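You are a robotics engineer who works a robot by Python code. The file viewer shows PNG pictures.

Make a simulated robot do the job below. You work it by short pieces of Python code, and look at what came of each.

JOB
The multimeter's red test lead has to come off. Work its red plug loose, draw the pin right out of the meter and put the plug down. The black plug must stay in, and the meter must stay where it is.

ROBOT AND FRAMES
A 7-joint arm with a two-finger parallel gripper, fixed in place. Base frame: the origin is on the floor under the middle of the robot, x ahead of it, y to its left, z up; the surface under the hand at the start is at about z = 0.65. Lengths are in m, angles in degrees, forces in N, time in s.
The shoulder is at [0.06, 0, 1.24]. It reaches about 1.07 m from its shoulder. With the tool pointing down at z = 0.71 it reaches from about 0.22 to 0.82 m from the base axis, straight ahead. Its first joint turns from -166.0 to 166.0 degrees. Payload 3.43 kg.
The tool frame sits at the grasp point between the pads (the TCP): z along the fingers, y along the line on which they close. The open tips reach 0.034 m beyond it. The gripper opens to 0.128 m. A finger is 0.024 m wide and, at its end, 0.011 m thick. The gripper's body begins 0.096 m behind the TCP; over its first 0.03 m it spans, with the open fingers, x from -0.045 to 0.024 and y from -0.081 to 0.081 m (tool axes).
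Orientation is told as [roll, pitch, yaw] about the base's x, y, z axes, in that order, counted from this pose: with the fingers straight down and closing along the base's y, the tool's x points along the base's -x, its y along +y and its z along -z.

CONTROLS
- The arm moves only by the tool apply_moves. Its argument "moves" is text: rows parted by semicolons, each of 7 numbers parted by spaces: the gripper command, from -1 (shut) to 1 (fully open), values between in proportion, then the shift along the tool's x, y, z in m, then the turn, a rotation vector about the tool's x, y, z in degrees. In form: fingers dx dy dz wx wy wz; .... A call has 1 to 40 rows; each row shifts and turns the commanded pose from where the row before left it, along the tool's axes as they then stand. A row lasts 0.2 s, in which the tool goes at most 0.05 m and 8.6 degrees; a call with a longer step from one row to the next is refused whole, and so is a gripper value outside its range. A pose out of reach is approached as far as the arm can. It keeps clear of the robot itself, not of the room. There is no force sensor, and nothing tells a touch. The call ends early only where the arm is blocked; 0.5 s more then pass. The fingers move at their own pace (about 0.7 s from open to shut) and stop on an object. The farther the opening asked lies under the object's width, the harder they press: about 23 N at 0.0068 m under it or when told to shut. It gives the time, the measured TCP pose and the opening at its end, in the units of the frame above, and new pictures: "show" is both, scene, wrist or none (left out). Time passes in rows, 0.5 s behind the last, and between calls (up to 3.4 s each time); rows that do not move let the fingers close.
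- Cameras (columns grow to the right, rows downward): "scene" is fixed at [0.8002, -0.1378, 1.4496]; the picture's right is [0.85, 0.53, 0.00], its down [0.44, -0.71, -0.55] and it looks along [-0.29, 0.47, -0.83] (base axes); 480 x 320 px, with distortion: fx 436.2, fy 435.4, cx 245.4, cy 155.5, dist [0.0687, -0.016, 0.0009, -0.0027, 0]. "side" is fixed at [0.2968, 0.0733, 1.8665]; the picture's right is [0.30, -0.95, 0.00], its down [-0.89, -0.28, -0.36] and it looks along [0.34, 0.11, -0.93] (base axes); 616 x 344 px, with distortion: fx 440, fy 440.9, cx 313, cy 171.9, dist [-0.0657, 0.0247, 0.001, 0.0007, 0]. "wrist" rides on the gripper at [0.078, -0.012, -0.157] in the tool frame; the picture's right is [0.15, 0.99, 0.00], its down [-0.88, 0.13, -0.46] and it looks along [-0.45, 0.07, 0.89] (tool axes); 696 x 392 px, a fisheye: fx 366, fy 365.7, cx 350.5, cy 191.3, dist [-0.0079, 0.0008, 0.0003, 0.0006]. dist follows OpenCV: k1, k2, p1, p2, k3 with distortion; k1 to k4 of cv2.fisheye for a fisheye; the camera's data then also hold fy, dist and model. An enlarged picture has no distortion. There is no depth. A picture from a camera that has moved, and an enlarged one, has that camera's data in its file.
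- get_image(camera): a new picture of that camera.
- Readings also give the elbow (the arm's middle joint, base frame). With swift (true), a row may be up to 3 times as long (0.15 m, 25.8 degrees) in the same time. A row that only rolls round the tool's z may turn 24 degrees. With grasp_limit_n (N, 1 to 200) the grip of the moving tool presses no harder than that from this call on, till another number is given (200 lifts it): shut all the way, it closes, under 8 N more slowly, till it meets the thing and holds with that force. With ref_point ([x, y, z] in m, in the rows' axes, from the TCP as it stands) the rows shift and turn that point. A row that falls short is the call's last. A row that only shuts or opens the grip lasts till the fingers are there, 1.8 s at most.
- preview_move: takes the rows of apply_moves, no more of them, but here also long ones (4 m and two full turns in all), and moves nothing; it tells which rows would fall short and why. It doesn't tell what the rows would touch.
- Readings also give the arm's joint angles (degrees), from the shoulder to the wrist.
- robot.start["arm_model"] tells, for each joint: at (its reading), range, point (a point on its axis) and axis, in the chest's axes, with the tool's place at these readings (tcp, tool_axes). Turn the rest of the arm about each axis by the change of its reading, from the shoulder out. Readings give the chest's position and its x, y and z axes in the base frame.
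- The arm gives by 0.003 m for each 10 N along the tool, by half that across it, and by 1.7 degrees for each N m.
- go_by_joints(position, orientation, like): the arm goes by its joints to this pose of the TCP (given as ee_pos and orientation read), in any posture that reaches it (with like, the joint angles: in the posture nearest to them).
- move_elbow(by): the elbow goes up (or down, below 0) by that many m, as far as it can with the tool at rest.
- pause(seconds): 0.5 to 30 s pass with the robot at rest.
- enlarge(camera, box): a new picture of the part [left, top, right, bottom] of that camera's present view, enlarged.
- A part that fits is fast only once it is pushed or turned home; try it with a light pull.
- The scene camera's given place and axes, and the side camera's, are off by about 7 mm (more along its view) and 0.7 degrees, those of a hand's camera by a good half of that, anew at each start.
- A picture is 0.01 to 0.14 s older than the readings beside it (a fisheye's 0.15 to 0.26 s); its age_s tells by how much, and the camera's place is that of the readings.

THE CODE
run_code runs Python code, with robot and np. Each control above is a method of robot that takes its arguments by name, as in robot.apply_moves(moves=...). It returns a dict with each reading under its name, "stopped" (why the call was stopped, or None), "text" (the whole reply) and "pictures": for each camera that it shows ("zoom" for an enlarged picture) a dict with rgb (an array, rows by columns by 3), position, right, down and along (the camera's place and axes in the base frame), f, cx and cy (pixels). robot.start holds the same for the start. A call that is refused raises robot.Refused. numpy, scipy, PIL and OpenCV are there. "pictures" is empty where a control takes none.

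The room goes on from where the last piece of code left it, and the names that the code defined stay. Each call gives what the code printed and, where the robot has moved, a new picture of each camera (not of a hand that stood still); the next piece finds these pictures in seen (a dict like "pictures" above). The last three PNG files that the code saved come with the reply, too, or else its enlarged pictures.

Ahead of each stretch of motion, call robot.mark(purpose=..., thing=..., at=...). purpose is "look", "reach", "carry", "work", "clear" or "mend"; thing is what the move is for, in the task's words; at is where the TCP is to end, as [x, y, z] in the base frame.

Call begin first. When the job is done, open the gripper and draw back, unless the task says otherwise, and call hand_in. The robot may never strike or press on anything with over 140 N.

Request:
begin()

```text
The code runs in /workdir/runs/start0.
t: 0.0
ee_pos: [0.7177, 0.2835, 1.045]
orientation: [-0.1, 0.0, -0.1]
width: 0.1278
joint angles: [9.6, 96.9, -92.6, 70.1, 97.4, -90.0, 60.4]
elbow: [0.4924, -0.0332, 1.2903]
chest position: [0.0591, 0.0009, 1.2397]
chest axes: [[1.0, -0.0002, 0.0], [0.0002, 1.0, 0.0], [0.0, 0.0, 1.0]]
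at 0 s; pictures: scene, wrist, side
```

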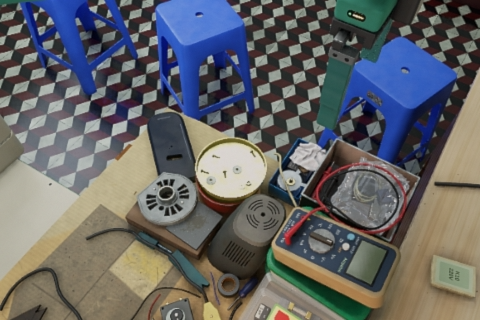

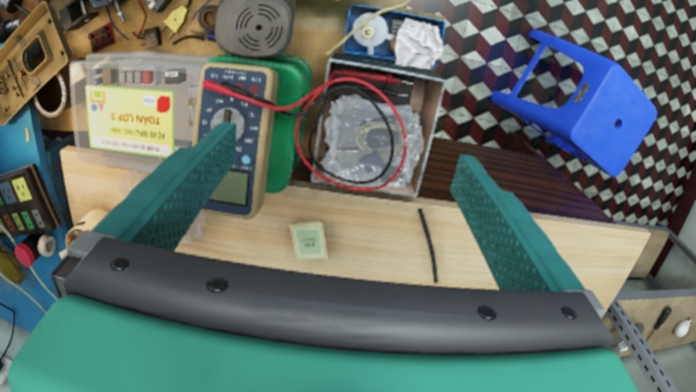

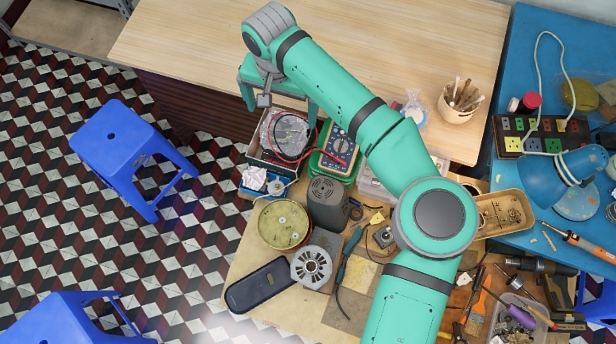

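```python
import numpy as np, cv2, json
from PIL import Image
print({k:(v if k not in ('pictures',) else None) for k,v in robot.start.items()})
for k,p in robot.start['pictures'].items():
    print(k,{a:b for a,b in p.items() if a!='rgb'})
Z={}
Z['scene']=robot.enlarge(camera='scene',box=[260,180,350,260])['pictures']['zoom']
Z['side']=robot.enlarge(camera='side',box=[290,120,380,200])['pictures']['zoom']
Z['wrist']=robot.enlarge(camera='wrist',box=[190,50,310,140])['pictures']['zoom']
for k,p in Z.items():
    print(k,p['rgb'].shape,{a:b for a,b in p.items() if a!='rgb'})
```

```text
{'stopped': None, 'text': 't: 0.0\nee_pos: [0.7177, 0.2835, 1.045]\norientation: [-0.1, 0.0, -0.1]\nwidth: 0.1278\njoint angles: [9.6, 96.9, -92.6, 70.1, 97.4, -90.0, 60.4]\nelbow: [0.4924, -0.0332, 1.2903]\nchest position: [0.0591, 0.0009, 1.2397]\nchest axes: [[1.0, -0.0002, 0.0], [0.0002, 1.0, 0.0], [0.0, 0.0, 1.0]]', 't': 0.0, 'ee_pos': [0.7177, 0.2835, 1.045], 'orientation': [-0.1, 0.0, -0.1], 'width': 0.1278, 'joint angles': [9.6, 96.9, -92.6, 70.1, 97.4, -90.0, 60.4], 'elbow': [0.4924, -0.0332, 1.2903], 'chest position': [0.0591, 0.0009, 1.2397], 'chest axes': [[1.0, -0.0002, 0.0], [0.0002, 1.0, 0.0], [0.0, 0.0, 1.0]], 'pictures': None, 'arm_model': {'at': [9.6, 96.92, -92.56, 70.08, 97.37, -89.95, 60.4], 'range': [[-164.0, 164.0], [-84.0, 124.0], [-147.0, 147.0], [2.0, 147.0], [-164.0, 164.0], [-115.0, 115.0], [-172.0, 172.0]], 'point': [[0.0, 0.0, 0.1002], [0.0, 0.0, 0.0002], [0.1277, -0.0216, 0.0159], [0.4324, -0.0321, 0.0507], [0.5284, 0.0551, 0.0558], [0.6582, 0.2828, 0.0557], [0.6582, 0.2828, -0.0143]], 'axis': [[0.0, 0.0, -1.0], [-0.1668, -0.986, 0.0], [0.9788, -0.1656, 0.1204], [-0.1112, 0.0641, 0.9917], [0.4952, 0.8688, -0.0006], [0.8688, -0.4952, 0.0001], [0.0002, 0.0002,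 -1.0]], 'slides': [False, False, False, False, False, False, False], 'tcp': [0.6582, 0.2829, -0.1953], 'tool_axes': [[-1.0, 0.0013, -0.0002], [0.0013, 1.0, 0.0002], [0.0002, 0.0002, -1.0]]}}
scene {'position': array([ 0.8002, -0.1378,  1.4496]), 'right': array([0.8486, 0.5291, 0.    ]), 'down': array([ 0.4402, -0.7059, -0.5549]), 'along': array([-0.2936,  0.4708, -0.8319]), 'f': 436.2, 'cx': 245.4, 'cy': 155.5, 'fy': 435.4, 'dist': array([ 0.0687, -0.016 ,  0.0009, -0.0027,  0.    ]), 'model': 'radial', 'age_s': 0.087}
wrist {'position': array([0.6409, 0.27  , 1.2008]), 'right': array([-1.458e-01,  9.893e-01,  5.000e-04]), 'down': array([0.8797, 0.1295, 0.4576]), 'along': array([ 0.4527,  0.0671, -0.8892]), 'f': 366.0, 'cx': 350.5, 'cy': 191.3, 'fy': 365.7, 'dist': array([-0.0079,  0.0008,  0.0003,  0.0006]), 'model': 'fisheye', 'age_s': 0.201}
side {'position': array([0.2968, 0.0733, 1.8665]), 'right': array([ 0.3043, -0.9526,  0.    ]), 'down': array([-0.8902, -0.2844, -0.3558]), 'along': array([ 0.3389,  0.1083, -0.9346]), 'f': 440.0, 'cx': 313.0, 'cy': 171.9, 'fy': 440.9, 'dist': array([-0.0657,  0.0247,  0.001 ,  0.0007,  0.    ]), 'model': 'radial', 'age_s': 0.09}
scene (320, 480, 3) {'position': array([ 0.8002, -0.1378,  1.4496]), 'right': array([0.8486, 0.5291, 0.    ]), 'down': array([ 0.4402, -0.7059, -0.5549]), 'along': array([-0.2936,  0.4708, -0.8319]), 'f': 1748.5, 'cx': 1.5, 'cy': -98.0, 'age_s': 0.087}
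side (346, 616, 3) {'position': array([0.2968, 0.0733, 1.8665]), 'right': array([ 0.3043, -0.9526,  0.    ]), 'down': array([-0.8902, -0.2844, -0.3558]), 'along': array([ 0.3389,  0.1083, -0.9346]), 'f': 1906.3, 'cx': 212.2, 'cy': 224.9, 'age_s': 0.09}
wrist (696, 696, 3) {'position': array([0.6409, 0.27  , 1.2008]), 'right': array([-1.458e-01,  9.893e-01,  5.000e-04]), 'down': array([0.8797, 0.1295, 0.4576]), 'along': array([ 0.4527,  0.0671, -0.8892]), 'f': 1801.0, 'cx': 897.0, 'cy': 870.4, 'age_s': 0.201}
at 0 s; pictures: 002_zoom.png, 003_zoom.png, 004_zoom.png
```

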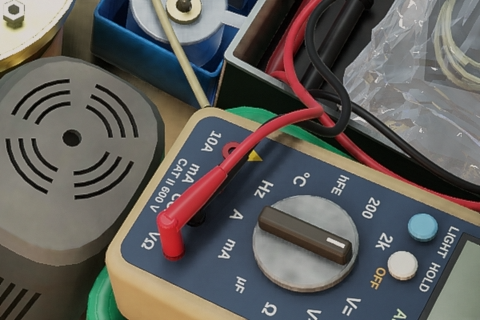

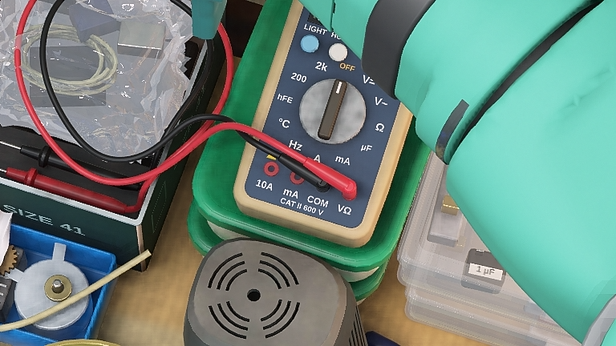

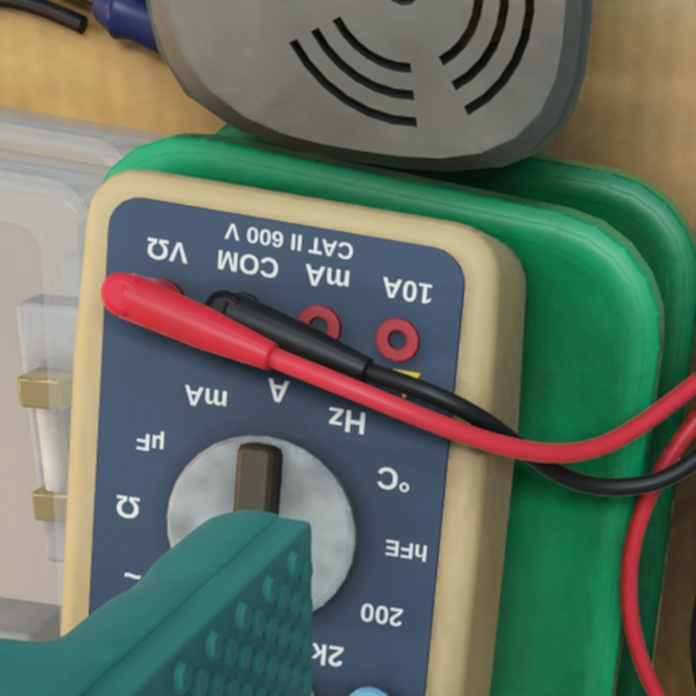

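```python
Z['scene2']=robot.enlarge(camera='scene',box=[275,205,325,255])['pictures']['zoom']
Z['side2']=robot.enlarge(camera='side',box=[315,145,365,180])['pictures']['zoom']
Z['wrist2']=robot.enlarge(camera='wrist',box=[195,65,275,115])['pictures']['zoom']
for k in ['scene2','side2','wrist2']:
    p=Z[k]
    print(k,p['rgb'].shape,{a:b for a,b in p.items() if a!='rgb'})
    im=Image.fromarray(p['rgb']); im=im.resize((im.width*2,im.height*2),Image.LANCZOS); im.save(k+'.png')
```

```text
scene2 (320, 480, 3) {'position': array([ 0.8002, -0.1378,  1.4496]), 'right': array([0.8486, 0.5291, 0.    ]), 'down': array([ 0.4402, -0.7059, -0.5549]), 'along': array([-0.2936,  0.4708, -0.8319]), 'f': 2799.3, 'cx': -110.0, 'cy': -317.5, 'age_s': 0.087}
side2 (346, 616, 3) {'position': array([0.2968, 0.0733, 1.8665]), 'right': array([ 0.3043, -0.9526,  0.    ]), 'down': array([-0.8902, -0.2844, -0.3558]), 'along': array([ 0.3389,  0.1083, -0.9346]), 'f': 4361.2, 'cx': 40.4, 'cy': 266.1, 'age_s': 0.09}
wrist2 (696, 696, 3) {'position': array([0.6409, 0.27  , 1.2008]), 'right': array([-1.458e-01,  9.893e-01,  5.000e-04]), 'down': array([0.8797, 0.1295, 0.4576]), 'along': array([ 0.4527,  0.0671, -0.8892]), 'f': 2596.4, 'cx': 1239.9, 'cy': 1127.4, 'age_s': 0.201}
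at 0 s; pictures: scene2.png, side2.png, wrist2.png
```

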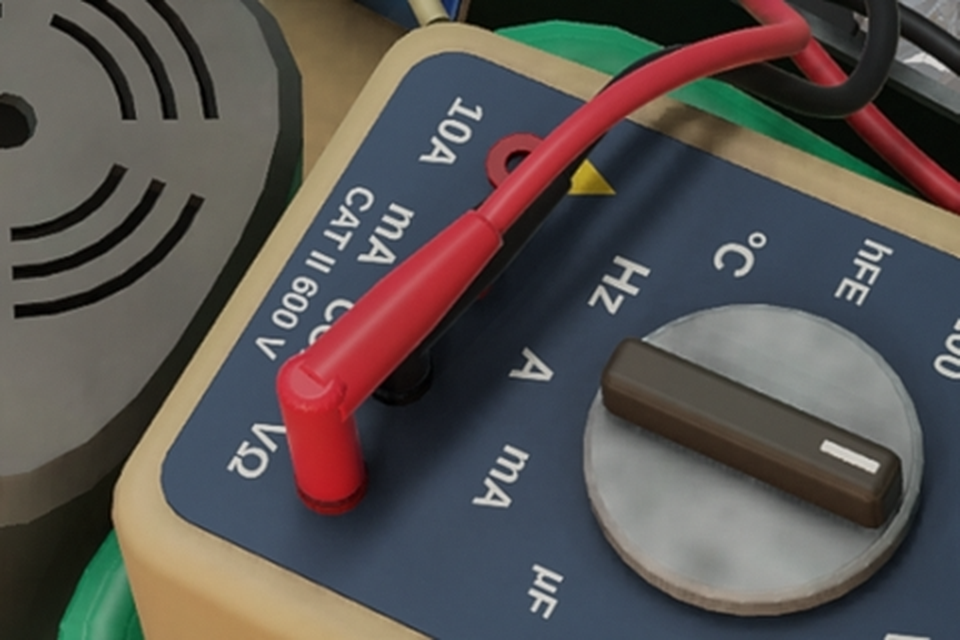

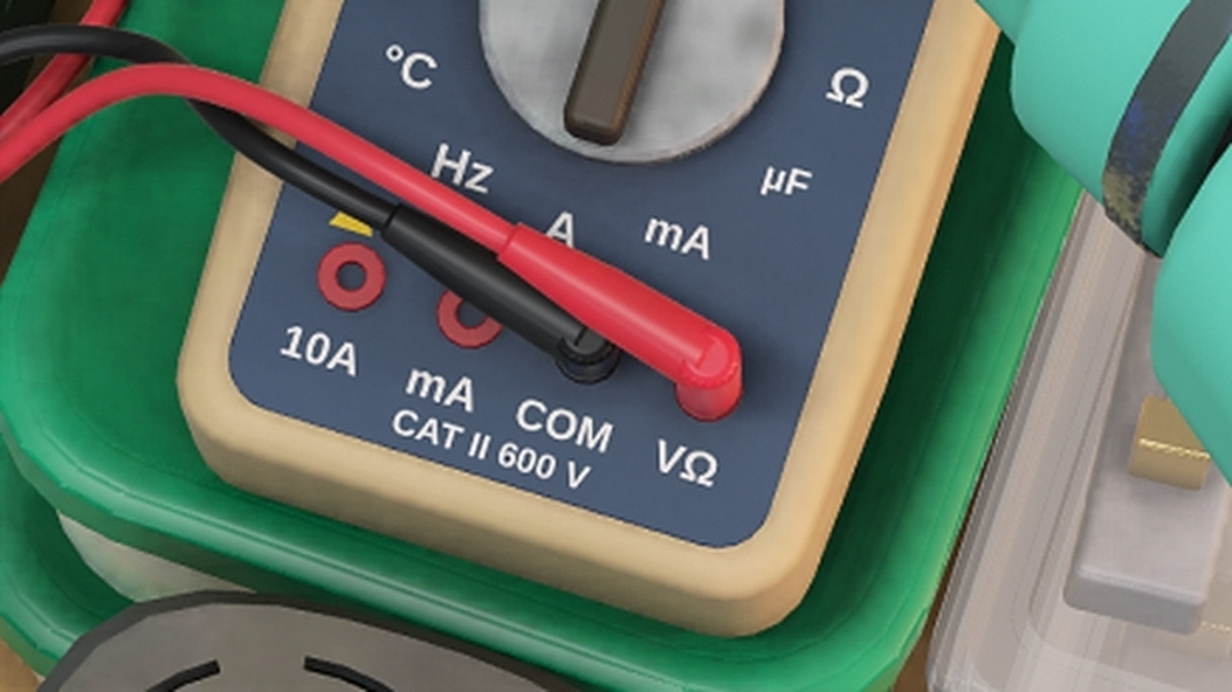

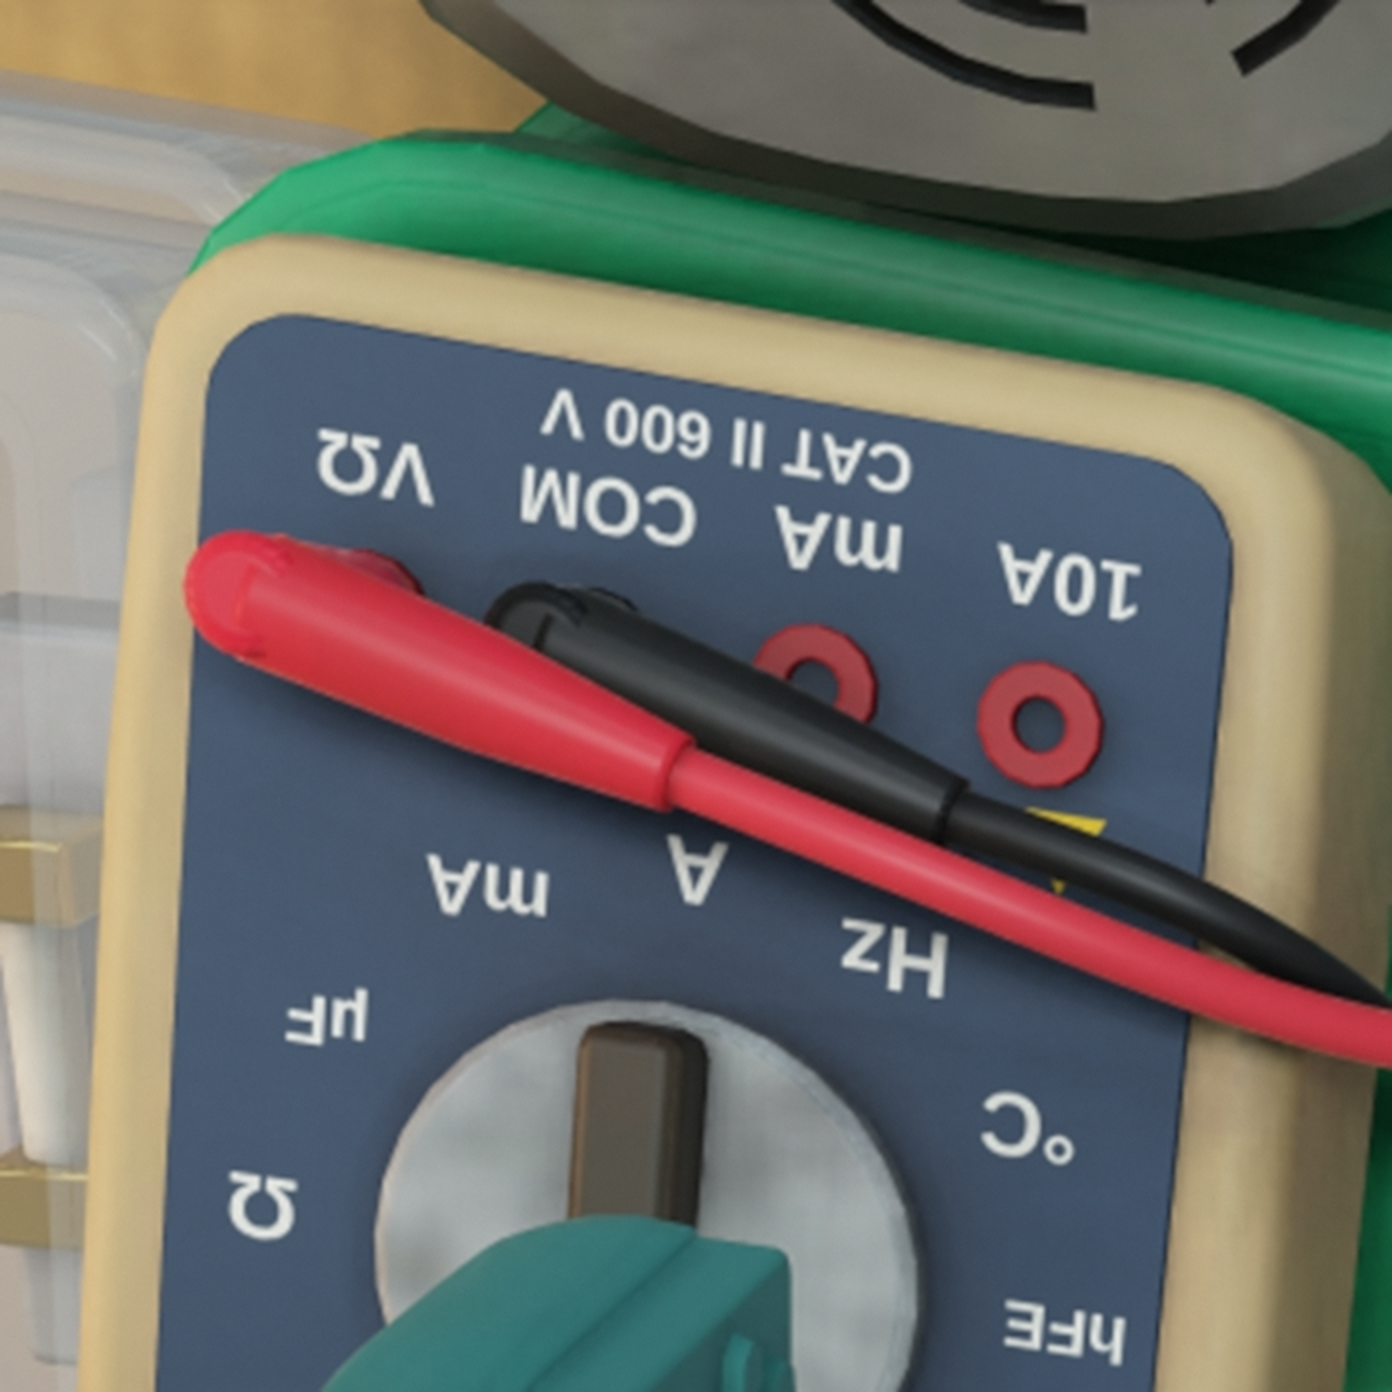

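```python
from scipy.spatial.transform import Rotation as Rot
from scipy.optimize import least_squares
def ray(p,u,v):
    d=p['right']*(u-p['cx'])/p['f']+p['down']*(v-p['cy'])/p.get('fy',p['f'])+p['along']
    return p['position'],d/np.linalg.norm(d)
def tri(rs):
    A=np.zeros((3,3));b=np.zeros(3)
    for o,d in rs:
        M=np.eye(3)-np.outer(d,d);A+=M;b+=M@o
    x=np.linalg.solve(A,b)
    return x,[np.linalg.norm(np.cross(x-o,d)) for o,d in rs]
F={'s10A':[(520,165),(351,276),(1040,724)],
'top':[(311,380),(709,356),(240,590)],
'sleeve':[(484,226),(512,246),(683,773)],
'A':[(533,367),(562,228),(697,871)],
'mAd':[(501,478),(678,238),(488,887)],
'Hz':[(619,284),(462,169),(895,958)],
'C':[(740,255),(411,68),(1027,1130)],
'uF':[(545,591),(786,181),(327,1017)],
'l10A':[(452,132),(319,351),(1070,581)],
'lV':[(258,450),(687,463),(376,467)],
'lmA':[(386,235),(440,388),(839,538)]}
cams=['scene2','side2','wrist2']
for k,v in F.items():
    rs=[ray(Z[c],(u-0.5)/2,(w-0.5)/2) for c,(u,w) in zip(cams,v)]
    x,e=tri(rs)
    print(k,x.round(4),np.round(e,4), 'sc+wr',tri([rs[0],rs[2]])[0].round(4),'si+wr',tri([rs[1],rs[2]])[0].round(4),'sc+si',tri([rs[0],rs[1]])[0].round(4))
Z['sceneW']=robot.enlarge(camera='scene',box=[240,120,450,320])['pictures']['zoom']
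Z['sideW']=robot.enlarge(camera='side',box=[230,80,450,240])['pictures']['zoom']
Z['wristW']=robot.enlarge(camera='wrist',box=[60,0,460,260])['pictures']['zoom']
for k in ['sceneW','sideW','wristW']:
    p=Z[k]
    print(k,p['rgb'].shape,{a:b for a,b in p.items() if a!='rgb'})
    im=Image.fromarray(p['rgb']); im=im.resize((im.width*2,im.height*2),Image.LANCZOS); im.save(k+'.png')
```

```text
s10A [0.7235 0.1733 0.8121] [0.0072 0.0008 0.007 ] sc+wr [0.7233 0.1737 0.8115] si+wr [0.732  0.1737 0.7961] sc+si [0.7196 0.1698 0.8182]
top [0.7181 0.1246 0.8335] [0.0066 0.0009 0.0064] sc+wr [0.7178 0.125  0.8329] si+wr [0.7249 0.1241 0.8221] sc+si [0.7143 0.1215 0.8402]
sleeve [0.726  0.1536 0.8321] [0.0067 0.0012 0.007 ] sc+wr [0.7258 0.1543 0.8318] si+wr [0.7344 0.1531 0.8164] sc+si [0.722  0.15   0.8386]
A [0.7376 0.149  0.814 ] [0.0069 0.0009 0.0068] sc+wr [0.7374 0.1495 0.8134] si+wr [0.7459 0.1488 0.7995] sc+si [0.7336 0.1456 0.8205]
mAd [0.741  0.1341 0.8142] [0.0068 0.0007 0.0067] sc+wr [0.7408 0.1344 0.8138] si+wr [0.7487 0.1337 0.8012] sc+si [0.7369 0.1309 0.8205]
Hz [0.7415 0.1639 0.8152] [0.0068 0.0008 0.0069] sc+wr [0.7413 0.1643 0.8149] si+wr [0.7502 0.1639 0.7994] sc+si [0.7374 0.1605 0.821 ]
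C [0.7524 0.1743 0.8174] [0.0067 0.0008 0.0069] sc+wr [0.7522 0.1748 0.8171] si+wr [0.7617 0.1745 0.8008] sc+si [0.7484 0.1708 0.8227]
uF [0.752  0.1229 0.8167] [0.0064 0.0009 0.0064] sc+wr [0.7518 0.1234 0.8163] si+wr [0.7596 0.1223 0.8044] sc+si [0.748  0.1198 0.8229]
l10A [0.7137 0.1745 0.8084] [0.0072 0.0007 0.007 ] sc+wr [0.7135 0.1749 0.8079] si+wr [0.7219 0.1749 0.7923] sc+si [0.7097 0.171  0.8146]
lV [0.7136 0.1244 0.807 ] [0.007  0.0008 0.0067] sc+wr [0.7133 0.1247 0.8064] si+wr [0.7207 0.1239 0.7944] sc+si [0.7096 0.1212 0.8143]
lmA [0.7134 0.1578 0.8081] [0.0072 0.0008 0.0068] sc+wr [0.7131 0.1581 0.8073] si+wr [0.7209 0.158  0.794 ] sc+si [0.7095 0.1544 0.8147]
sceneW (320, 480, 3) {'position': array([ 0.8002, -0.1378,  1.4496]), 'right': array([0.8486, 0.5291, 0.    ]), 'down': array([ 0.4402, -0.7059, -0.5549]), 'along': array([-0.2936,  0.4708, -0.8319]), 'f': 702.4, 'cx': 81.2, 'cy': 57.2, 'age_s': 0.087}
sideW (346, 616, 3) {'position': array([0.2968, 0.0733, 1.8665]), 'right': array([ 0.3043, -0.9526,  0.    ]), 'down': array([-0.8902, -0.2844, -0.3558]), 'along': array([ 0.3389,  0.1083, -0.9346]), 'f': 947.1, 'cx': 249.1, 'cy': 199.2, 'age_s': 0.09}
wristW (696, 696, 3) {'position': array([0.6409, 0.27  , 1.2008]), 'right': array([-1.458e-01,  9.893e-01,  5.000e-04]), 'down': array([0.8797, 0.1295, 0.4576]), 'along': array([ 0.4527,  0.0671, -0.8892]), 'f': 456.2, 'cx': 539.6, 'cy': 469.4, 'age_s': 0.201}
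at 0 s; pictures: sceneW.png, sideW.png, wristW.png
```

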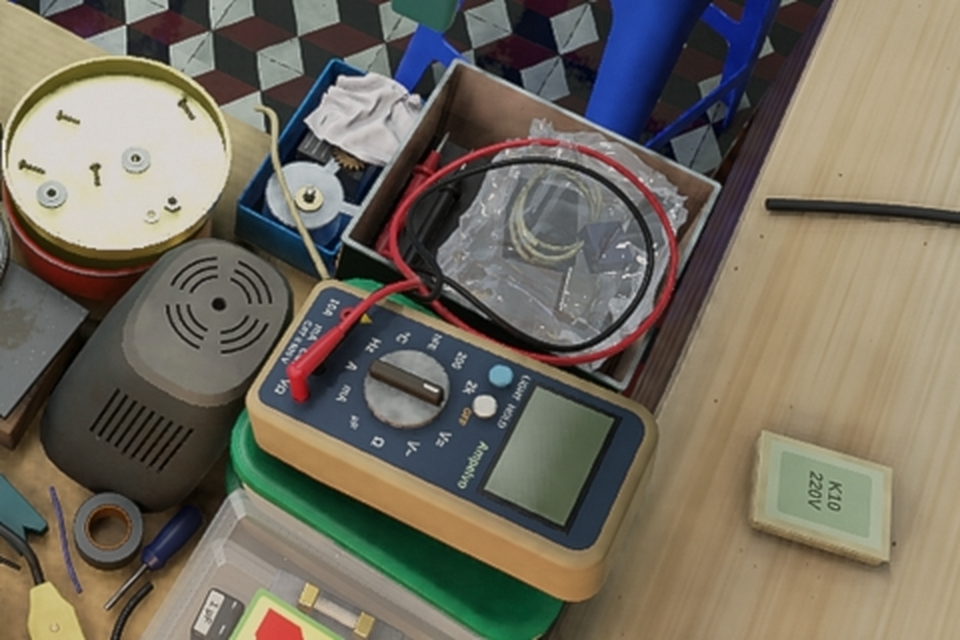

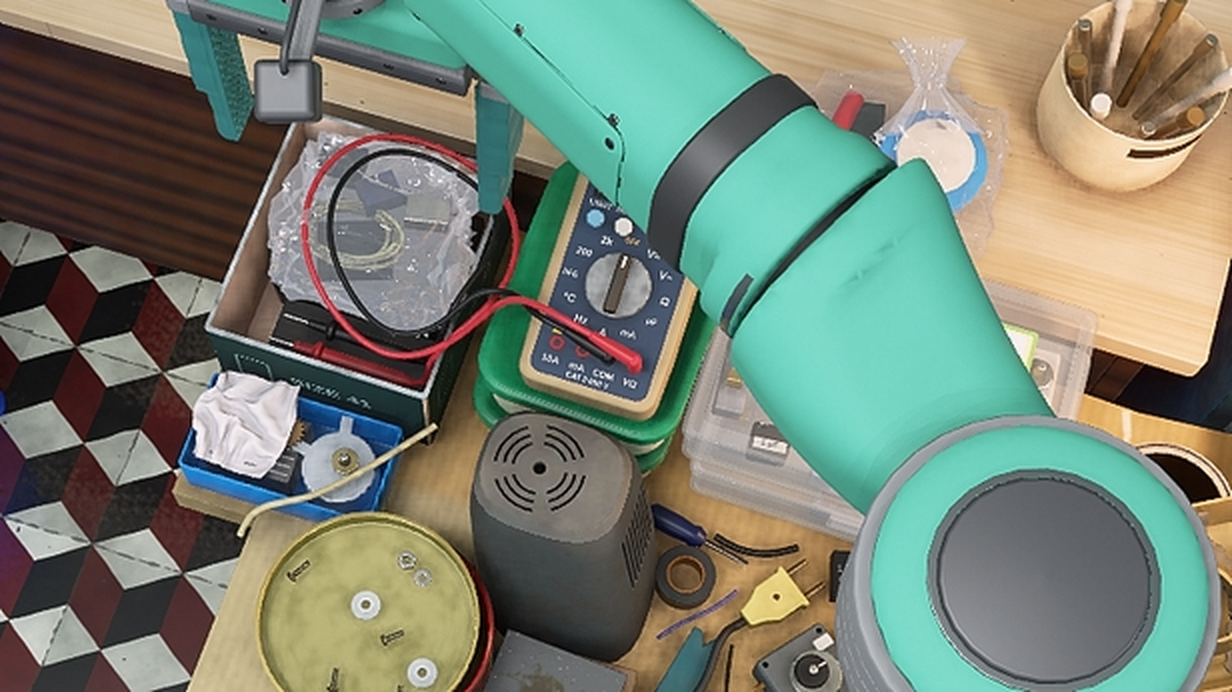

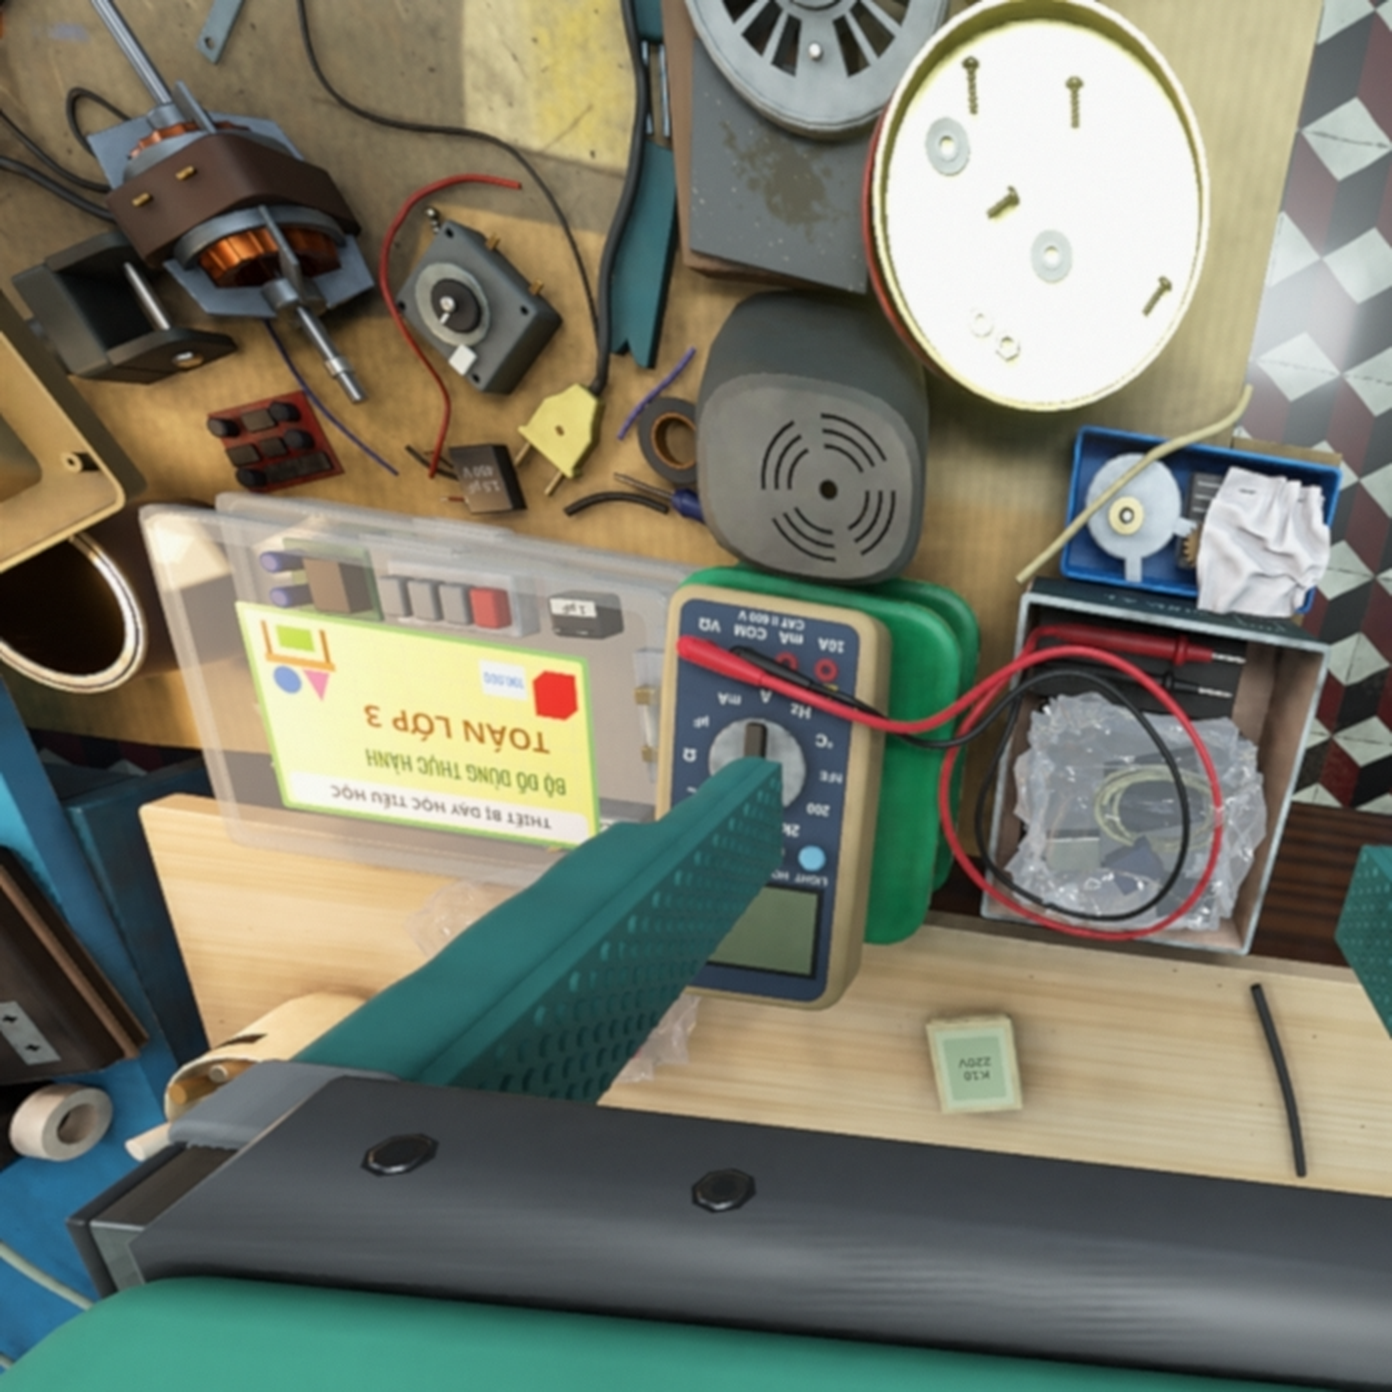

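```python
G={'hole':[(219,304),(539,467),(828,489)],
'w1':[(136,160),(366,604),(1051,255)],
'w2':[(52,194),(422,673),(947,146)],
'shaft':[(309,193),(344,458),(1127,516)],
'blue':[(501,376),(596,217),(812,858)],
'bc1':[(343,237),(424,396),(1024,595)],
'bc2':[(457,60),(207,326),(1326,647)],
'bc3':[(720,186),None,(1250,950)],
'bc4':[(623,390),None,(982,915)],
'k10':[(821,492),None,(974,1068)],
'rod':[(768,205),None,(1256,987)],
'cw':[(258,108),(241,534),(1248,388)],
'uF1':[(213,612),(768,443),(572,608)],
'yp':[None,(776,596),(560,430)],
'lcd1':[(566,530),None,None],
'lcd2':[(617,420),None,(811,975)],
'lcd3':[(536,387),None,(820,892)],
}
del G['lcd1']
obs=[] # name, camgroup, picture, u, v, sigma
for k,v in F.items():
    for g,c,uv in zip(['scene','side','wrist'],cams,v):
        obs.append((k,g,Z[c],(uv[0]-.5)/2,(uv[1]-.5)/2,1.5))
for k,v in G.items():
    for g,c,uv in zip(['scene','side','wrist'],['sceneW','sideW','wristW'],v):
        if uv: obs.append((k,g,Z[c],(uv[0]-.5)/2,(uv[1]-.5)/2,0.8))
def camR(p): return np.array([p['right'],p['down'],p['along']]).T
def corr(p,c):
    R=camR(p); q=dict(p)
    q['position']=p['position']+R@c[:3]
    R2=R@Rot.from_rotvec(c[3:6]).as_matrix()
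    q['right'],q['down'],q['along']=R2.T
    return q
def proj(p,X):
    x=(np.asarray(X)-p['position'])@camR(p)
    return np.stack([p['cx']+p['f']*x[...,0]/x[...,2],p['cy']+p['f']*x[...,1]/x[...,2]],-1)
groups=['scene','side','wrist']
sig={'scene':np.r_[.004,.004,.007,np.radians([.4,.4,.4])],'side':np.r_[.004,.004,.007,np.radians([.4,.4,.4])],'wrist':np.r_[.0023,.0023,.004,np.radians([.25,.25,.25])]}
def BA(obs,extra=None):
    names=sorted({o[0] for o in obs})
    x0=[tri([ray(o[2],o[3],o[4]) for o in obs if o[0]==n])[0] for n in names]
    def res(x):
        C={g:x[6*i:6*i+6] for i,g in enumerate(groups)}
        P=dict(zip(names,x[18:].reshape(-1,3)))
        r=[C[g]/sig[g] for g in groups]
        for n,g,p,u,v,s in obs:
            r.append((proj(corr(p,C[g]),P[n])-[u,v])/s)
        if extra: r.append(extra(C,P))
        return np.concatenate(r)
    s=least_squares(res,np.r_[np.zeros(18),np.ravel(x0)],loss='soft_l1',f_scale=2.0,x_scale=0.001)
    x=s.x
    C={g:x[6*i:6*i+6] for i,g in enumerate(groups)}
    P=dict(zip(names,x[18:].reshape(-1,3)))
    return C,P,s
C,P,s=BA(obs)
for g in groups: print(g,C[g][:3].round(4),np.degrees(C[g][3:]).round(2))
r=s.fun[18:].reshape(-1,2)
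for n in P: print(n,P[n].round(4),[np.round(np.linalg.norm(r[i]),1) for i,o in enumerate(obs) if o[0]==n])
face=['A','mAd','Hz','C','uF','l10A','lV','lmA','lcd2','lcd3']
def plane(names):
    Q=np.array([P[n] for n in names]);c=Q.mean(0);n=np.linalg.svd(Q-c)[2][2];n*=np.sign(n[2]);return c,n,(Q-c)@n
print(plane(face)); print(plane(face[:-2]))
```

```text
scene [0.0016 0.0023 0.0009] [0.09 0.89 0.18]
side [-0.0018 -0.0023 -0.0007] [ 0.08  0.02 -0.15]
wrist [-0.0004 -0.0011 -0.0022] [ 0.02  0.03 -0.12]
A [0.7423 0.1511 0.8132] [np.float64(0.4), np.float64(0.4), np.float64(0.2)]
C [0.7574 0.1764 0.8158] [np.float64(0.1), np.float64(0.6), np.float64(0.3)]
Hz [0.7463 0.166  0.8141] [np.float64(0.2), np.float64(0.5), np.float64(0.3)]
bc1 [0.695  0.2513 0.7433] [np.float64(0.2), np.float64(0.6), np.float64(0.4)]
bc2 [0.6975 0.3997 0.7432] [np.float64(0.7), np.float64(0.9), np.float64(1.2)]
bc3 [0.8687 0.4034 0.7357] [np.float64(0.2), np.float64(0.2)]
bc4 [0.866  0.2479 0.7417] [np.float64(0.2), np.float64(0.2)]
blue [0.8062 0.1757 0.8306] [np.float64(0.1), np.float64(0.8), np.float64(0.5)]
cw [0.5909 0.3467 0.6735] [np.float64(0.7), np.float64(0.5), np.float64(0.3)]
hole [0.6619 0.1651 0.7719] [np.float64(0.5), np.float64(0.8), np.float64(0.3)]
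k10 [0.9757 0.2529 0.7337] [np.float64(0.4), np.float64(0.5)]
l10A [0.7184 0.1767 0.8076] [np.float64(0.1), np.float64(0.5), np.float64(0.3)]
lV [0.718  0.1264 0.8072] [np.float64(0.1), np.float64(0.3), np.float64(0.1)]
lcd2 [0.8598 0.1786 0.8399] [np.float64(0.4), np.float64(0.4)]
lcd3 [0.8223 0.1794 0.8298] [np.float64(0.3), np.float64(0.3)]
lmA [0.718  0.1599 0.8076] [np.float64(0.3), np.float64(0.6), np.float64(0.1)]
mAd [0.7456 0.136  0.8138] [np.float64(0.4), np.float64(0.3), np.float64(0.3)]
rod [0.8993 0.4164 0.7222] [np.float64(0.3), np.float64(0.3)]
s10A [0.7283 0.1755 0.811 ] [np.float64(0.3), np.float64(0.1), np.float64(0.2)]
shaft [0.6556 0.2959 0.6928] [np.float64(0.5), np.float64(0.1), np.float64(0.5)]
sleeve [0.7307 0.1557 0.8314] [np.float64(0.7), np.float64(1.6), np.float64(0.6)]
top [0.7224 0.1265 0.8336] [np.float64(0.5), np.float64(0.5), np.float64(0.5)]
uF [0.7565 0.1248 0.8163] [np.float64(0.5), np.float64(0.1), np.float64(0.3)]
uF1 [0.735  0.0343 0.7343] [np.float64(0.9), np.float64(0.8), np.float64(1.0)]
w1 [0.56   0.245  0.7214] [np.float64(0.4), np.float64(0.5), np.float64(0.2)]
w2 [0.53   0.1981 0.7208] [np.float64(0.4), np.float64(0.2), np.float64(0.3)]
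yp [6.608e-01 4.000e-04 6.621e-01] [np.float64(0.7), np.float64(0.5)]
(array([0.75847577, 0.15753004, 0.81653278]), array([-0.21955794,  0.0044789 ,  0.97558918]), array([ 2.52806887e-04,  3.29251948e-05,  2.82878557e-04, -3.88822563e-04,
        5.19862754e-05,  1.78168487e-04, -3.64410543e-04,  2.17418661e-04,
        6.71462016e-04, -9.34412972e-04]))
(array([0.73783552, 0.15217068, 0.81194596]), array([-0.21822213,  0.00208721,  0.97589689]), array([ 2.28854642e-04,  4.96261300e-05,  2.29029159e-04, -4.52293698e-04,
        1.10942743e-04,  5.94018956e-05, -3.63710161e-04,  1.38149289e-04]))
at 0 s; pictures: none, as the robot has not moved
```

```python
c0,n0,_=plane(face)
def T(*a):
    return tri([ray(corr(Z[k],C[g]),(u-.5)/2,(v-.5)/2) for k,g,u,v in a])
for nm,a in {'btop':[('side2','side',587,345),('wrist2','wrist',535,625)],'bsl':[('side2','side',393,222),('wrist2','wrist',955,812)],
  'knob':[('side2','side',594,120),('wrist2','wrist',632,1045),('scene2','scene',622,358)]}.items():
    x,e=T(*a); print(nm,x.round(4),np.round(e,4),'h',round((x-c0)@n0,4))
for k in ['top','sleeve','s10A']: print(k,(P[k]-c0)@n0)
R0=np.diag([-1.,1,-1])
def toolR(o): return Rot.from_euler('xyz',o,degrees=True).as_matrix()@R0
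cur=robot.start
Rt=toolR(cur['orientation']);pt=np.array(cur['ee_pos'])
Z['fl']=robot.enlarge(camera='wrist',box=[170,100,270,200])['pictures']['zoom']
Z['fr']=robot.enlarge(camera='wrist',box=[430,130,530,230])['pictures']['zoom']
Z['fs']=robot.enlarge(camera='side',box=[230,70,330,130])['pictures']['zoom']
def draw(p,pts,name,scale=1,lines=()):
    im=cv2.resize(p['rgb'],None,fx=scale,fy=scale,interpolation=cv2.INTER_CUBIC).copy()
    for X in pts:
        u=(proj(p,X)+.5)*scale-.5; cv2.circle(im,(int(round(u[0])),int(round(u[1]))),3,(255,255,0),1)
    for A,B in lines:
        u=(proj(p,A)+.5)*scale-.5;v=(proj(p,B)+.5)*scale-.5
        cv2.line(im,tuple(int(round(a)) for a in u),tuple(int(round(a)) for a in v),(255,255,0),1)
    Image.fromarray(im).save(name)
def fingerlines(pt,Rt,w):
    L=[]
    for sg in (-1,1):
        q=[pt+Rt@np.array([x,sg*(w/2+y),0.034]) for x,y in [(-.012,0),(.012,0),(.012,.011),(-.012,.011)]]
        L+=[(q[i],q[(i+1)%4]) for i in range(4)]+[(a,a-Rt[:,2]*0.03) for a in q]
    return L
L=fingerlines(pt,Rt,cur['width'])
draw(corr(Z['fl'],C['wrist']),[],'fl.png',1,L);draw(corr(Z['fr'],C['wrist']),[],'fr.png',1,L);draw(corr(Z['fs'],C['side']),[],'fs.png',2,L)
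```

```text
btop [0.7242 0.1426 0.8217] [0.0001 0.0001] h 0.0126
bsl [0.7335 0.1718 0.8202] [0. 0.] h 0.0092
knob [0.752  0.1507 0.8278] [0.0003 0.0002 0.0002] h 0.0124
top 0.02444880445491914
sleeve 0.020572021885945882
s10A 0.0013226570279734166
at 0 s; pictures: fl.png, fr.png, fs.png
```

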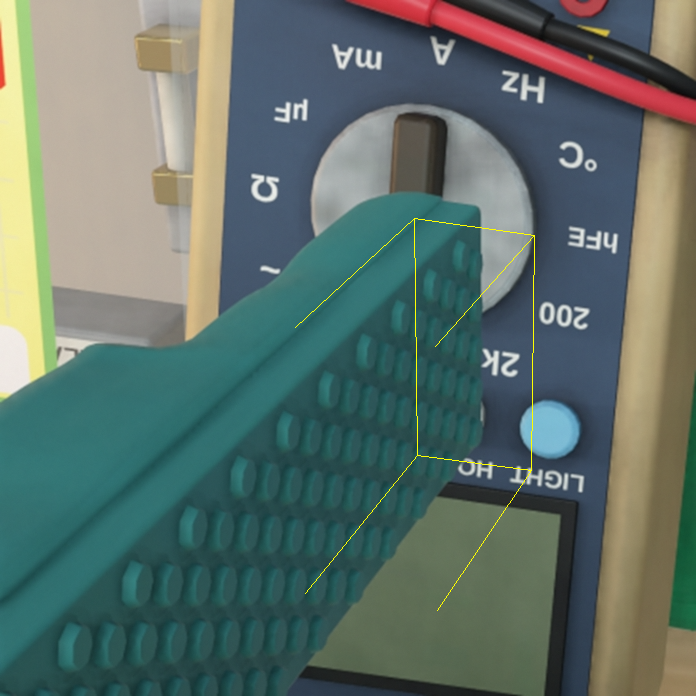

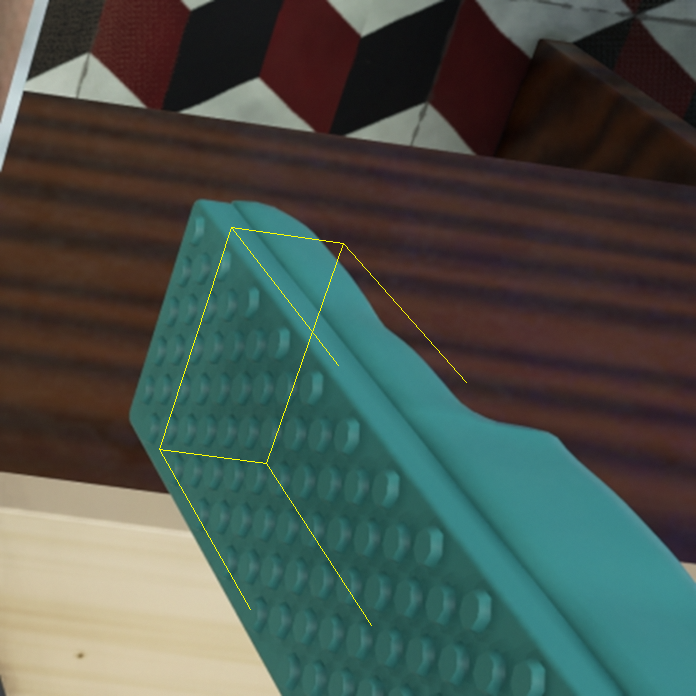

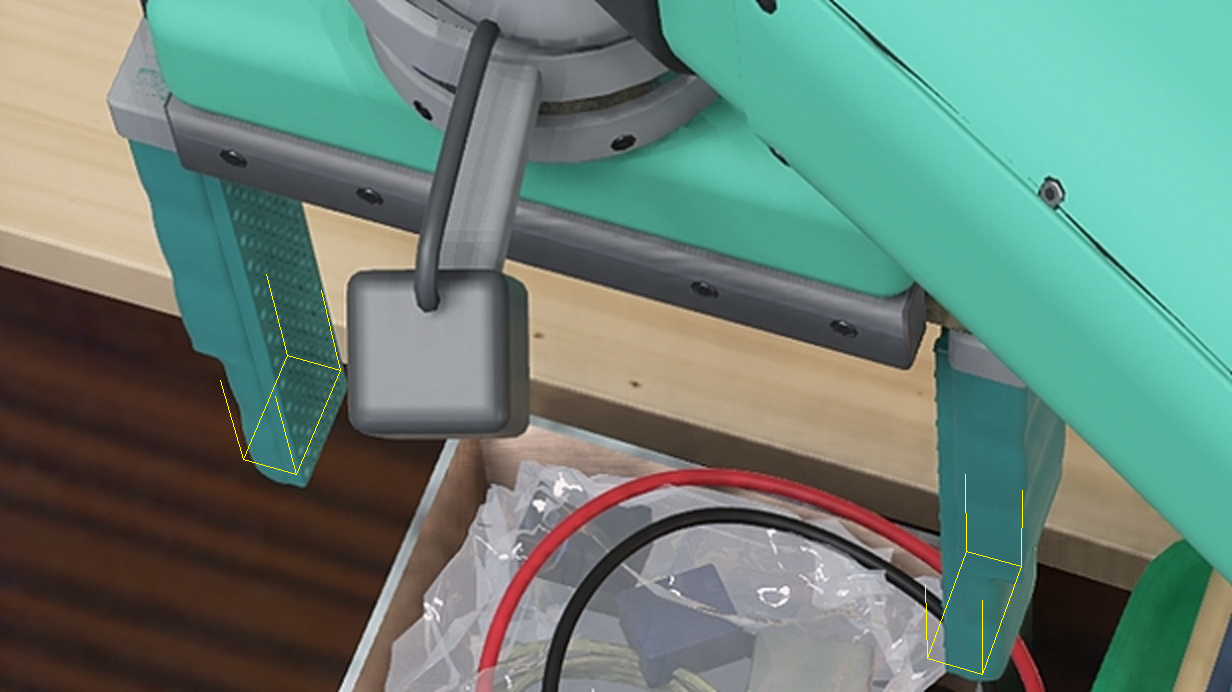

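```python
p_start=np.array(robot.start['ee_pos']);R_start=toolR(robot.start['orientation'])
# wrist camera in tool frame
wp=robot.start['pictures']['wrist']
print('cam in tool',(wp['position']-p_start)@R_start)
fobs=[('wrist',Z['fl'],(481,207),(.012,-.0645,.034)),('wrist',Z['fl'],(482,446),(-.012,-.0645,.034)),
('wrist',Z['fr'],(197,200),(.012,.0645,.034)),('wrist',Z['fr'],(130,418),(-.012,.0645,.034)),
('side',Z['fs'],(152,243),(.012,.0645,.034)),('side',Z['fs'],(472,339),(.012,-.0645,.034))]
def extra(C,P):
    r=[]
    for g,p,uv,X in fobs:
        r.append((proj(corr(p,C[g]),p_start+R_start@np.array(X))-uv)/(8 if g=='wrist' else 2.5))
    return np.concatenate(r)
C,P,s=BA(obs,extra)
for g in groups: print(g,C[g][:3].round(4),np.degrees(C[g][3:]).round(2))
print(extra(C,P).round(1))
for k in ['top','sleeve','s10A','hole','uF1','k10','bc1']: print(k,P[k].round(4))
c0,n0,_=plane(face);print(c0,n0)
def unit(v): return v/np.linalg.norm(v)
a=P['sleeve']-P['top'];a=unit(a-n0*(a@n0))
Rg=np.array([-a,np.cross(-n0,-a),-n0]).T
def orient(R): return Rot.from_matrix(R@R0.T).as_euler('xyz',degrees=True)
print('arm',a,orient(Rg))
from scipy.spatial.transform import Slerp
cmd={'p':p_start.copy(),'R':R_start.copy(),'g':1.0}
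def rows_for(poses):
    p,R=cmd['p'],cmd['R'];out=[]
    for g,q,S in poses:
        d=R.T@(q-p);w=Rot.from_matrix(R.T@S).as_rotvec(degrees=True)
        out.append('%.4f %.5f %.5f %.5f %.3f %.3f %.3f'%(g,*d,*w));p,R=q,S
    return '; '.join(out)
def go(poses,**k):
    r=robot.apply_moves(moves=rows_for(poses),**k)
    cmd['g'],cmd['p'],cmd['R']=poses[-1]
    global last; last=r
    print('t',r['t'],'pos',r['ee_pos'],'ori',r['orientation'],'w',r['width'],'stopped',r['stopped'],'| cmd',cmd['p'].round(4),orient(cmd['R']).round(1))
    return r
def gw(w): return w/0.128*2-1
def smooth(t): return t*t*(3-2*t)
def bez(pts,t):
    pts=[np.array(p) for p in pts]
    while len(pts)>1: pts=[(1-t)*a+t*b for a,b in zip(pts[:-1],pts[1:])]
    return pts[0]
def path(ctrl,R1,g1,N,ease=smooth):
    sl=Slerp([0,1],Rot.from_matrix([cmd['R'],R1]));o=[]
    for i in range(1,N+1):
        t=ease(i/N);o.append((cmd['g']+(g1-cmd['g'])*t,bez([cmd['p']]+list(ctrl),t),sl(t).as_matrix()))
    return o
pre=P['top']+n0*(0.034+0.030)
print('pre',pre)
ps=path([pre+n0*0.08,pre],Rg,gw(0.032),15)
print(robot.preview_move(moves=rows_for(ps))['text'])
```

```text
cam in tool [ 0.07677632 -0.01390592 -0.15577597]
scene [0.0037 0.0015 0.0014] [0.14 1.06 0.1 ]
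side [-0.0019 -0.0035 -0.0001] [ 0.19 -0.14 -0.1 ]
wrist [ 0.0031  0.0009 -0.0014] [-0.13  0.1  -0.05]
[ 0.3 -0.2  0.1 -0.3  0.4 -0.  -0.   0.7  0.5  0.6 -0.1 -0.9]
top [0.725  0.1306 0.8328]
sleeve [0.7333 0.1599 0.8307]
s10A [0.731  0.1798 0.8103]
hole [0.6646 0.1694 0.771 ]
uF1 [0.7378 0.0385 0.7332]
k10 [0.9791 0.2574 0.7336]
bc1 [0.6978 0.2558 0.7426]
[0.76119473 0.16171378 0.81585902] [-0.22165675  0.00293914  0.97512032]
arm [0.24758588 0.96739525 0.05336344] [-12.44277312  -3.05895284  75.64440476]
pre [0.71079335 0.13079733 0.89524622]
every row is in reach
at 0 s; pictures: scene, wrist, side
```

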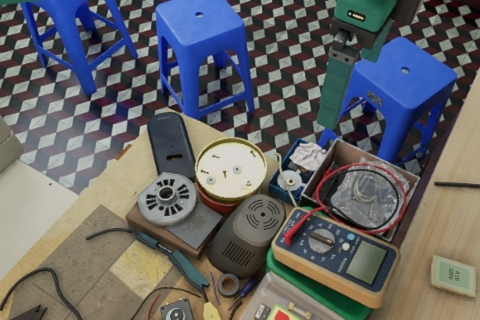

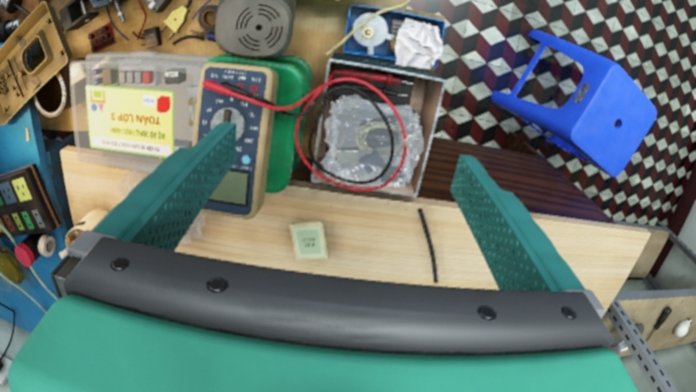

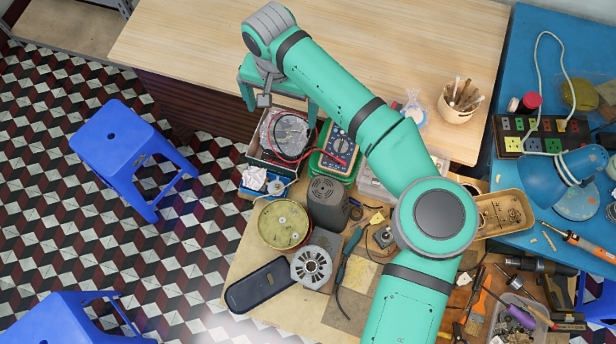

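```python
robot.mark(purpose='reach',thing='red plug',at=[float(x) for x in (P['top']+n0*0.023).round(4)])
r=go(ps,show='both')
print(r['text'])
w=r['pictures']['wrist'];print({a:b for a,b in w.items() if a!='rgb'})
Z['w3']=robot.enlarge(camera='wrist',box=[290,90,410,210])['pictures']['zoom']
p=Z['w3'];print({a:b for a,b in p.items() if a!='rgb'})
draw(corr(p,C['wrist']),[P[k] for k in F],'w3.png',2,fingerlines(np.array(r['ee_pos']),toolR(r['orientation']),r['width']))
```

```text
t 3.6 pos [0.7117, 0.1303, 0.8939] ori [-12.2, -3.1, 75.7] w 0.0322 stopped None | cmd [0.7108 0.1308 0.8952] [-12.4  -3.1  75.6]
t: 3.6
ee_pos: [0.7117, 0.1303, 0.8939]
orientation: [-12.2, -3.1, 75.7]
width: 0.0322
joint angles: [30.6, 89.7, -103.3, 94.0, 76.8, -71.5, -8.5]
elbow: [0.4529, -0.1845, 1.2306]
joints allow a turn about the tool's z of: [210.0, -160.0]
chest position: [0.059, 0.0009, 1.2397]
chest axes: [[1.0, -0.0002, 0.0], [0.0002, 1.0, 0.0], [0.0, 0.0, 1.0]]
{'position': array([0.6694, 0.0515, 1.0446]), 'right': array([-0.9698,  0.1084, -0.2187]), 'down': array([-0.0056,  0.8859,  0.4639]), 'along': array([ 0.244 ,  0.4511, -0.8586]), 'f': 366.0, 'cx': 350.5, 'cy': 191.3, 'fy': 365.7, 'dist': array([-0.0079,  0.0008,  0.0003,  0.0006]), 'model': 'fisheye', 'age_s': 0.223}
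{'position': array([0.6694, 0.0515, 1.0446]), 'right': array([-0.9698,  0.1084, -0.2187]), 'down': array([-0.0056,  0.8859,  0.4639]), 'along': array([ 0.244 ,  0.4511, -0.8586]), 'f': 2047.1, 'cx': 351.1, 'cy': 588.9, 'age_s': 0.223}
at 4 s; pictures: scene, wrist, side, w3.png
```

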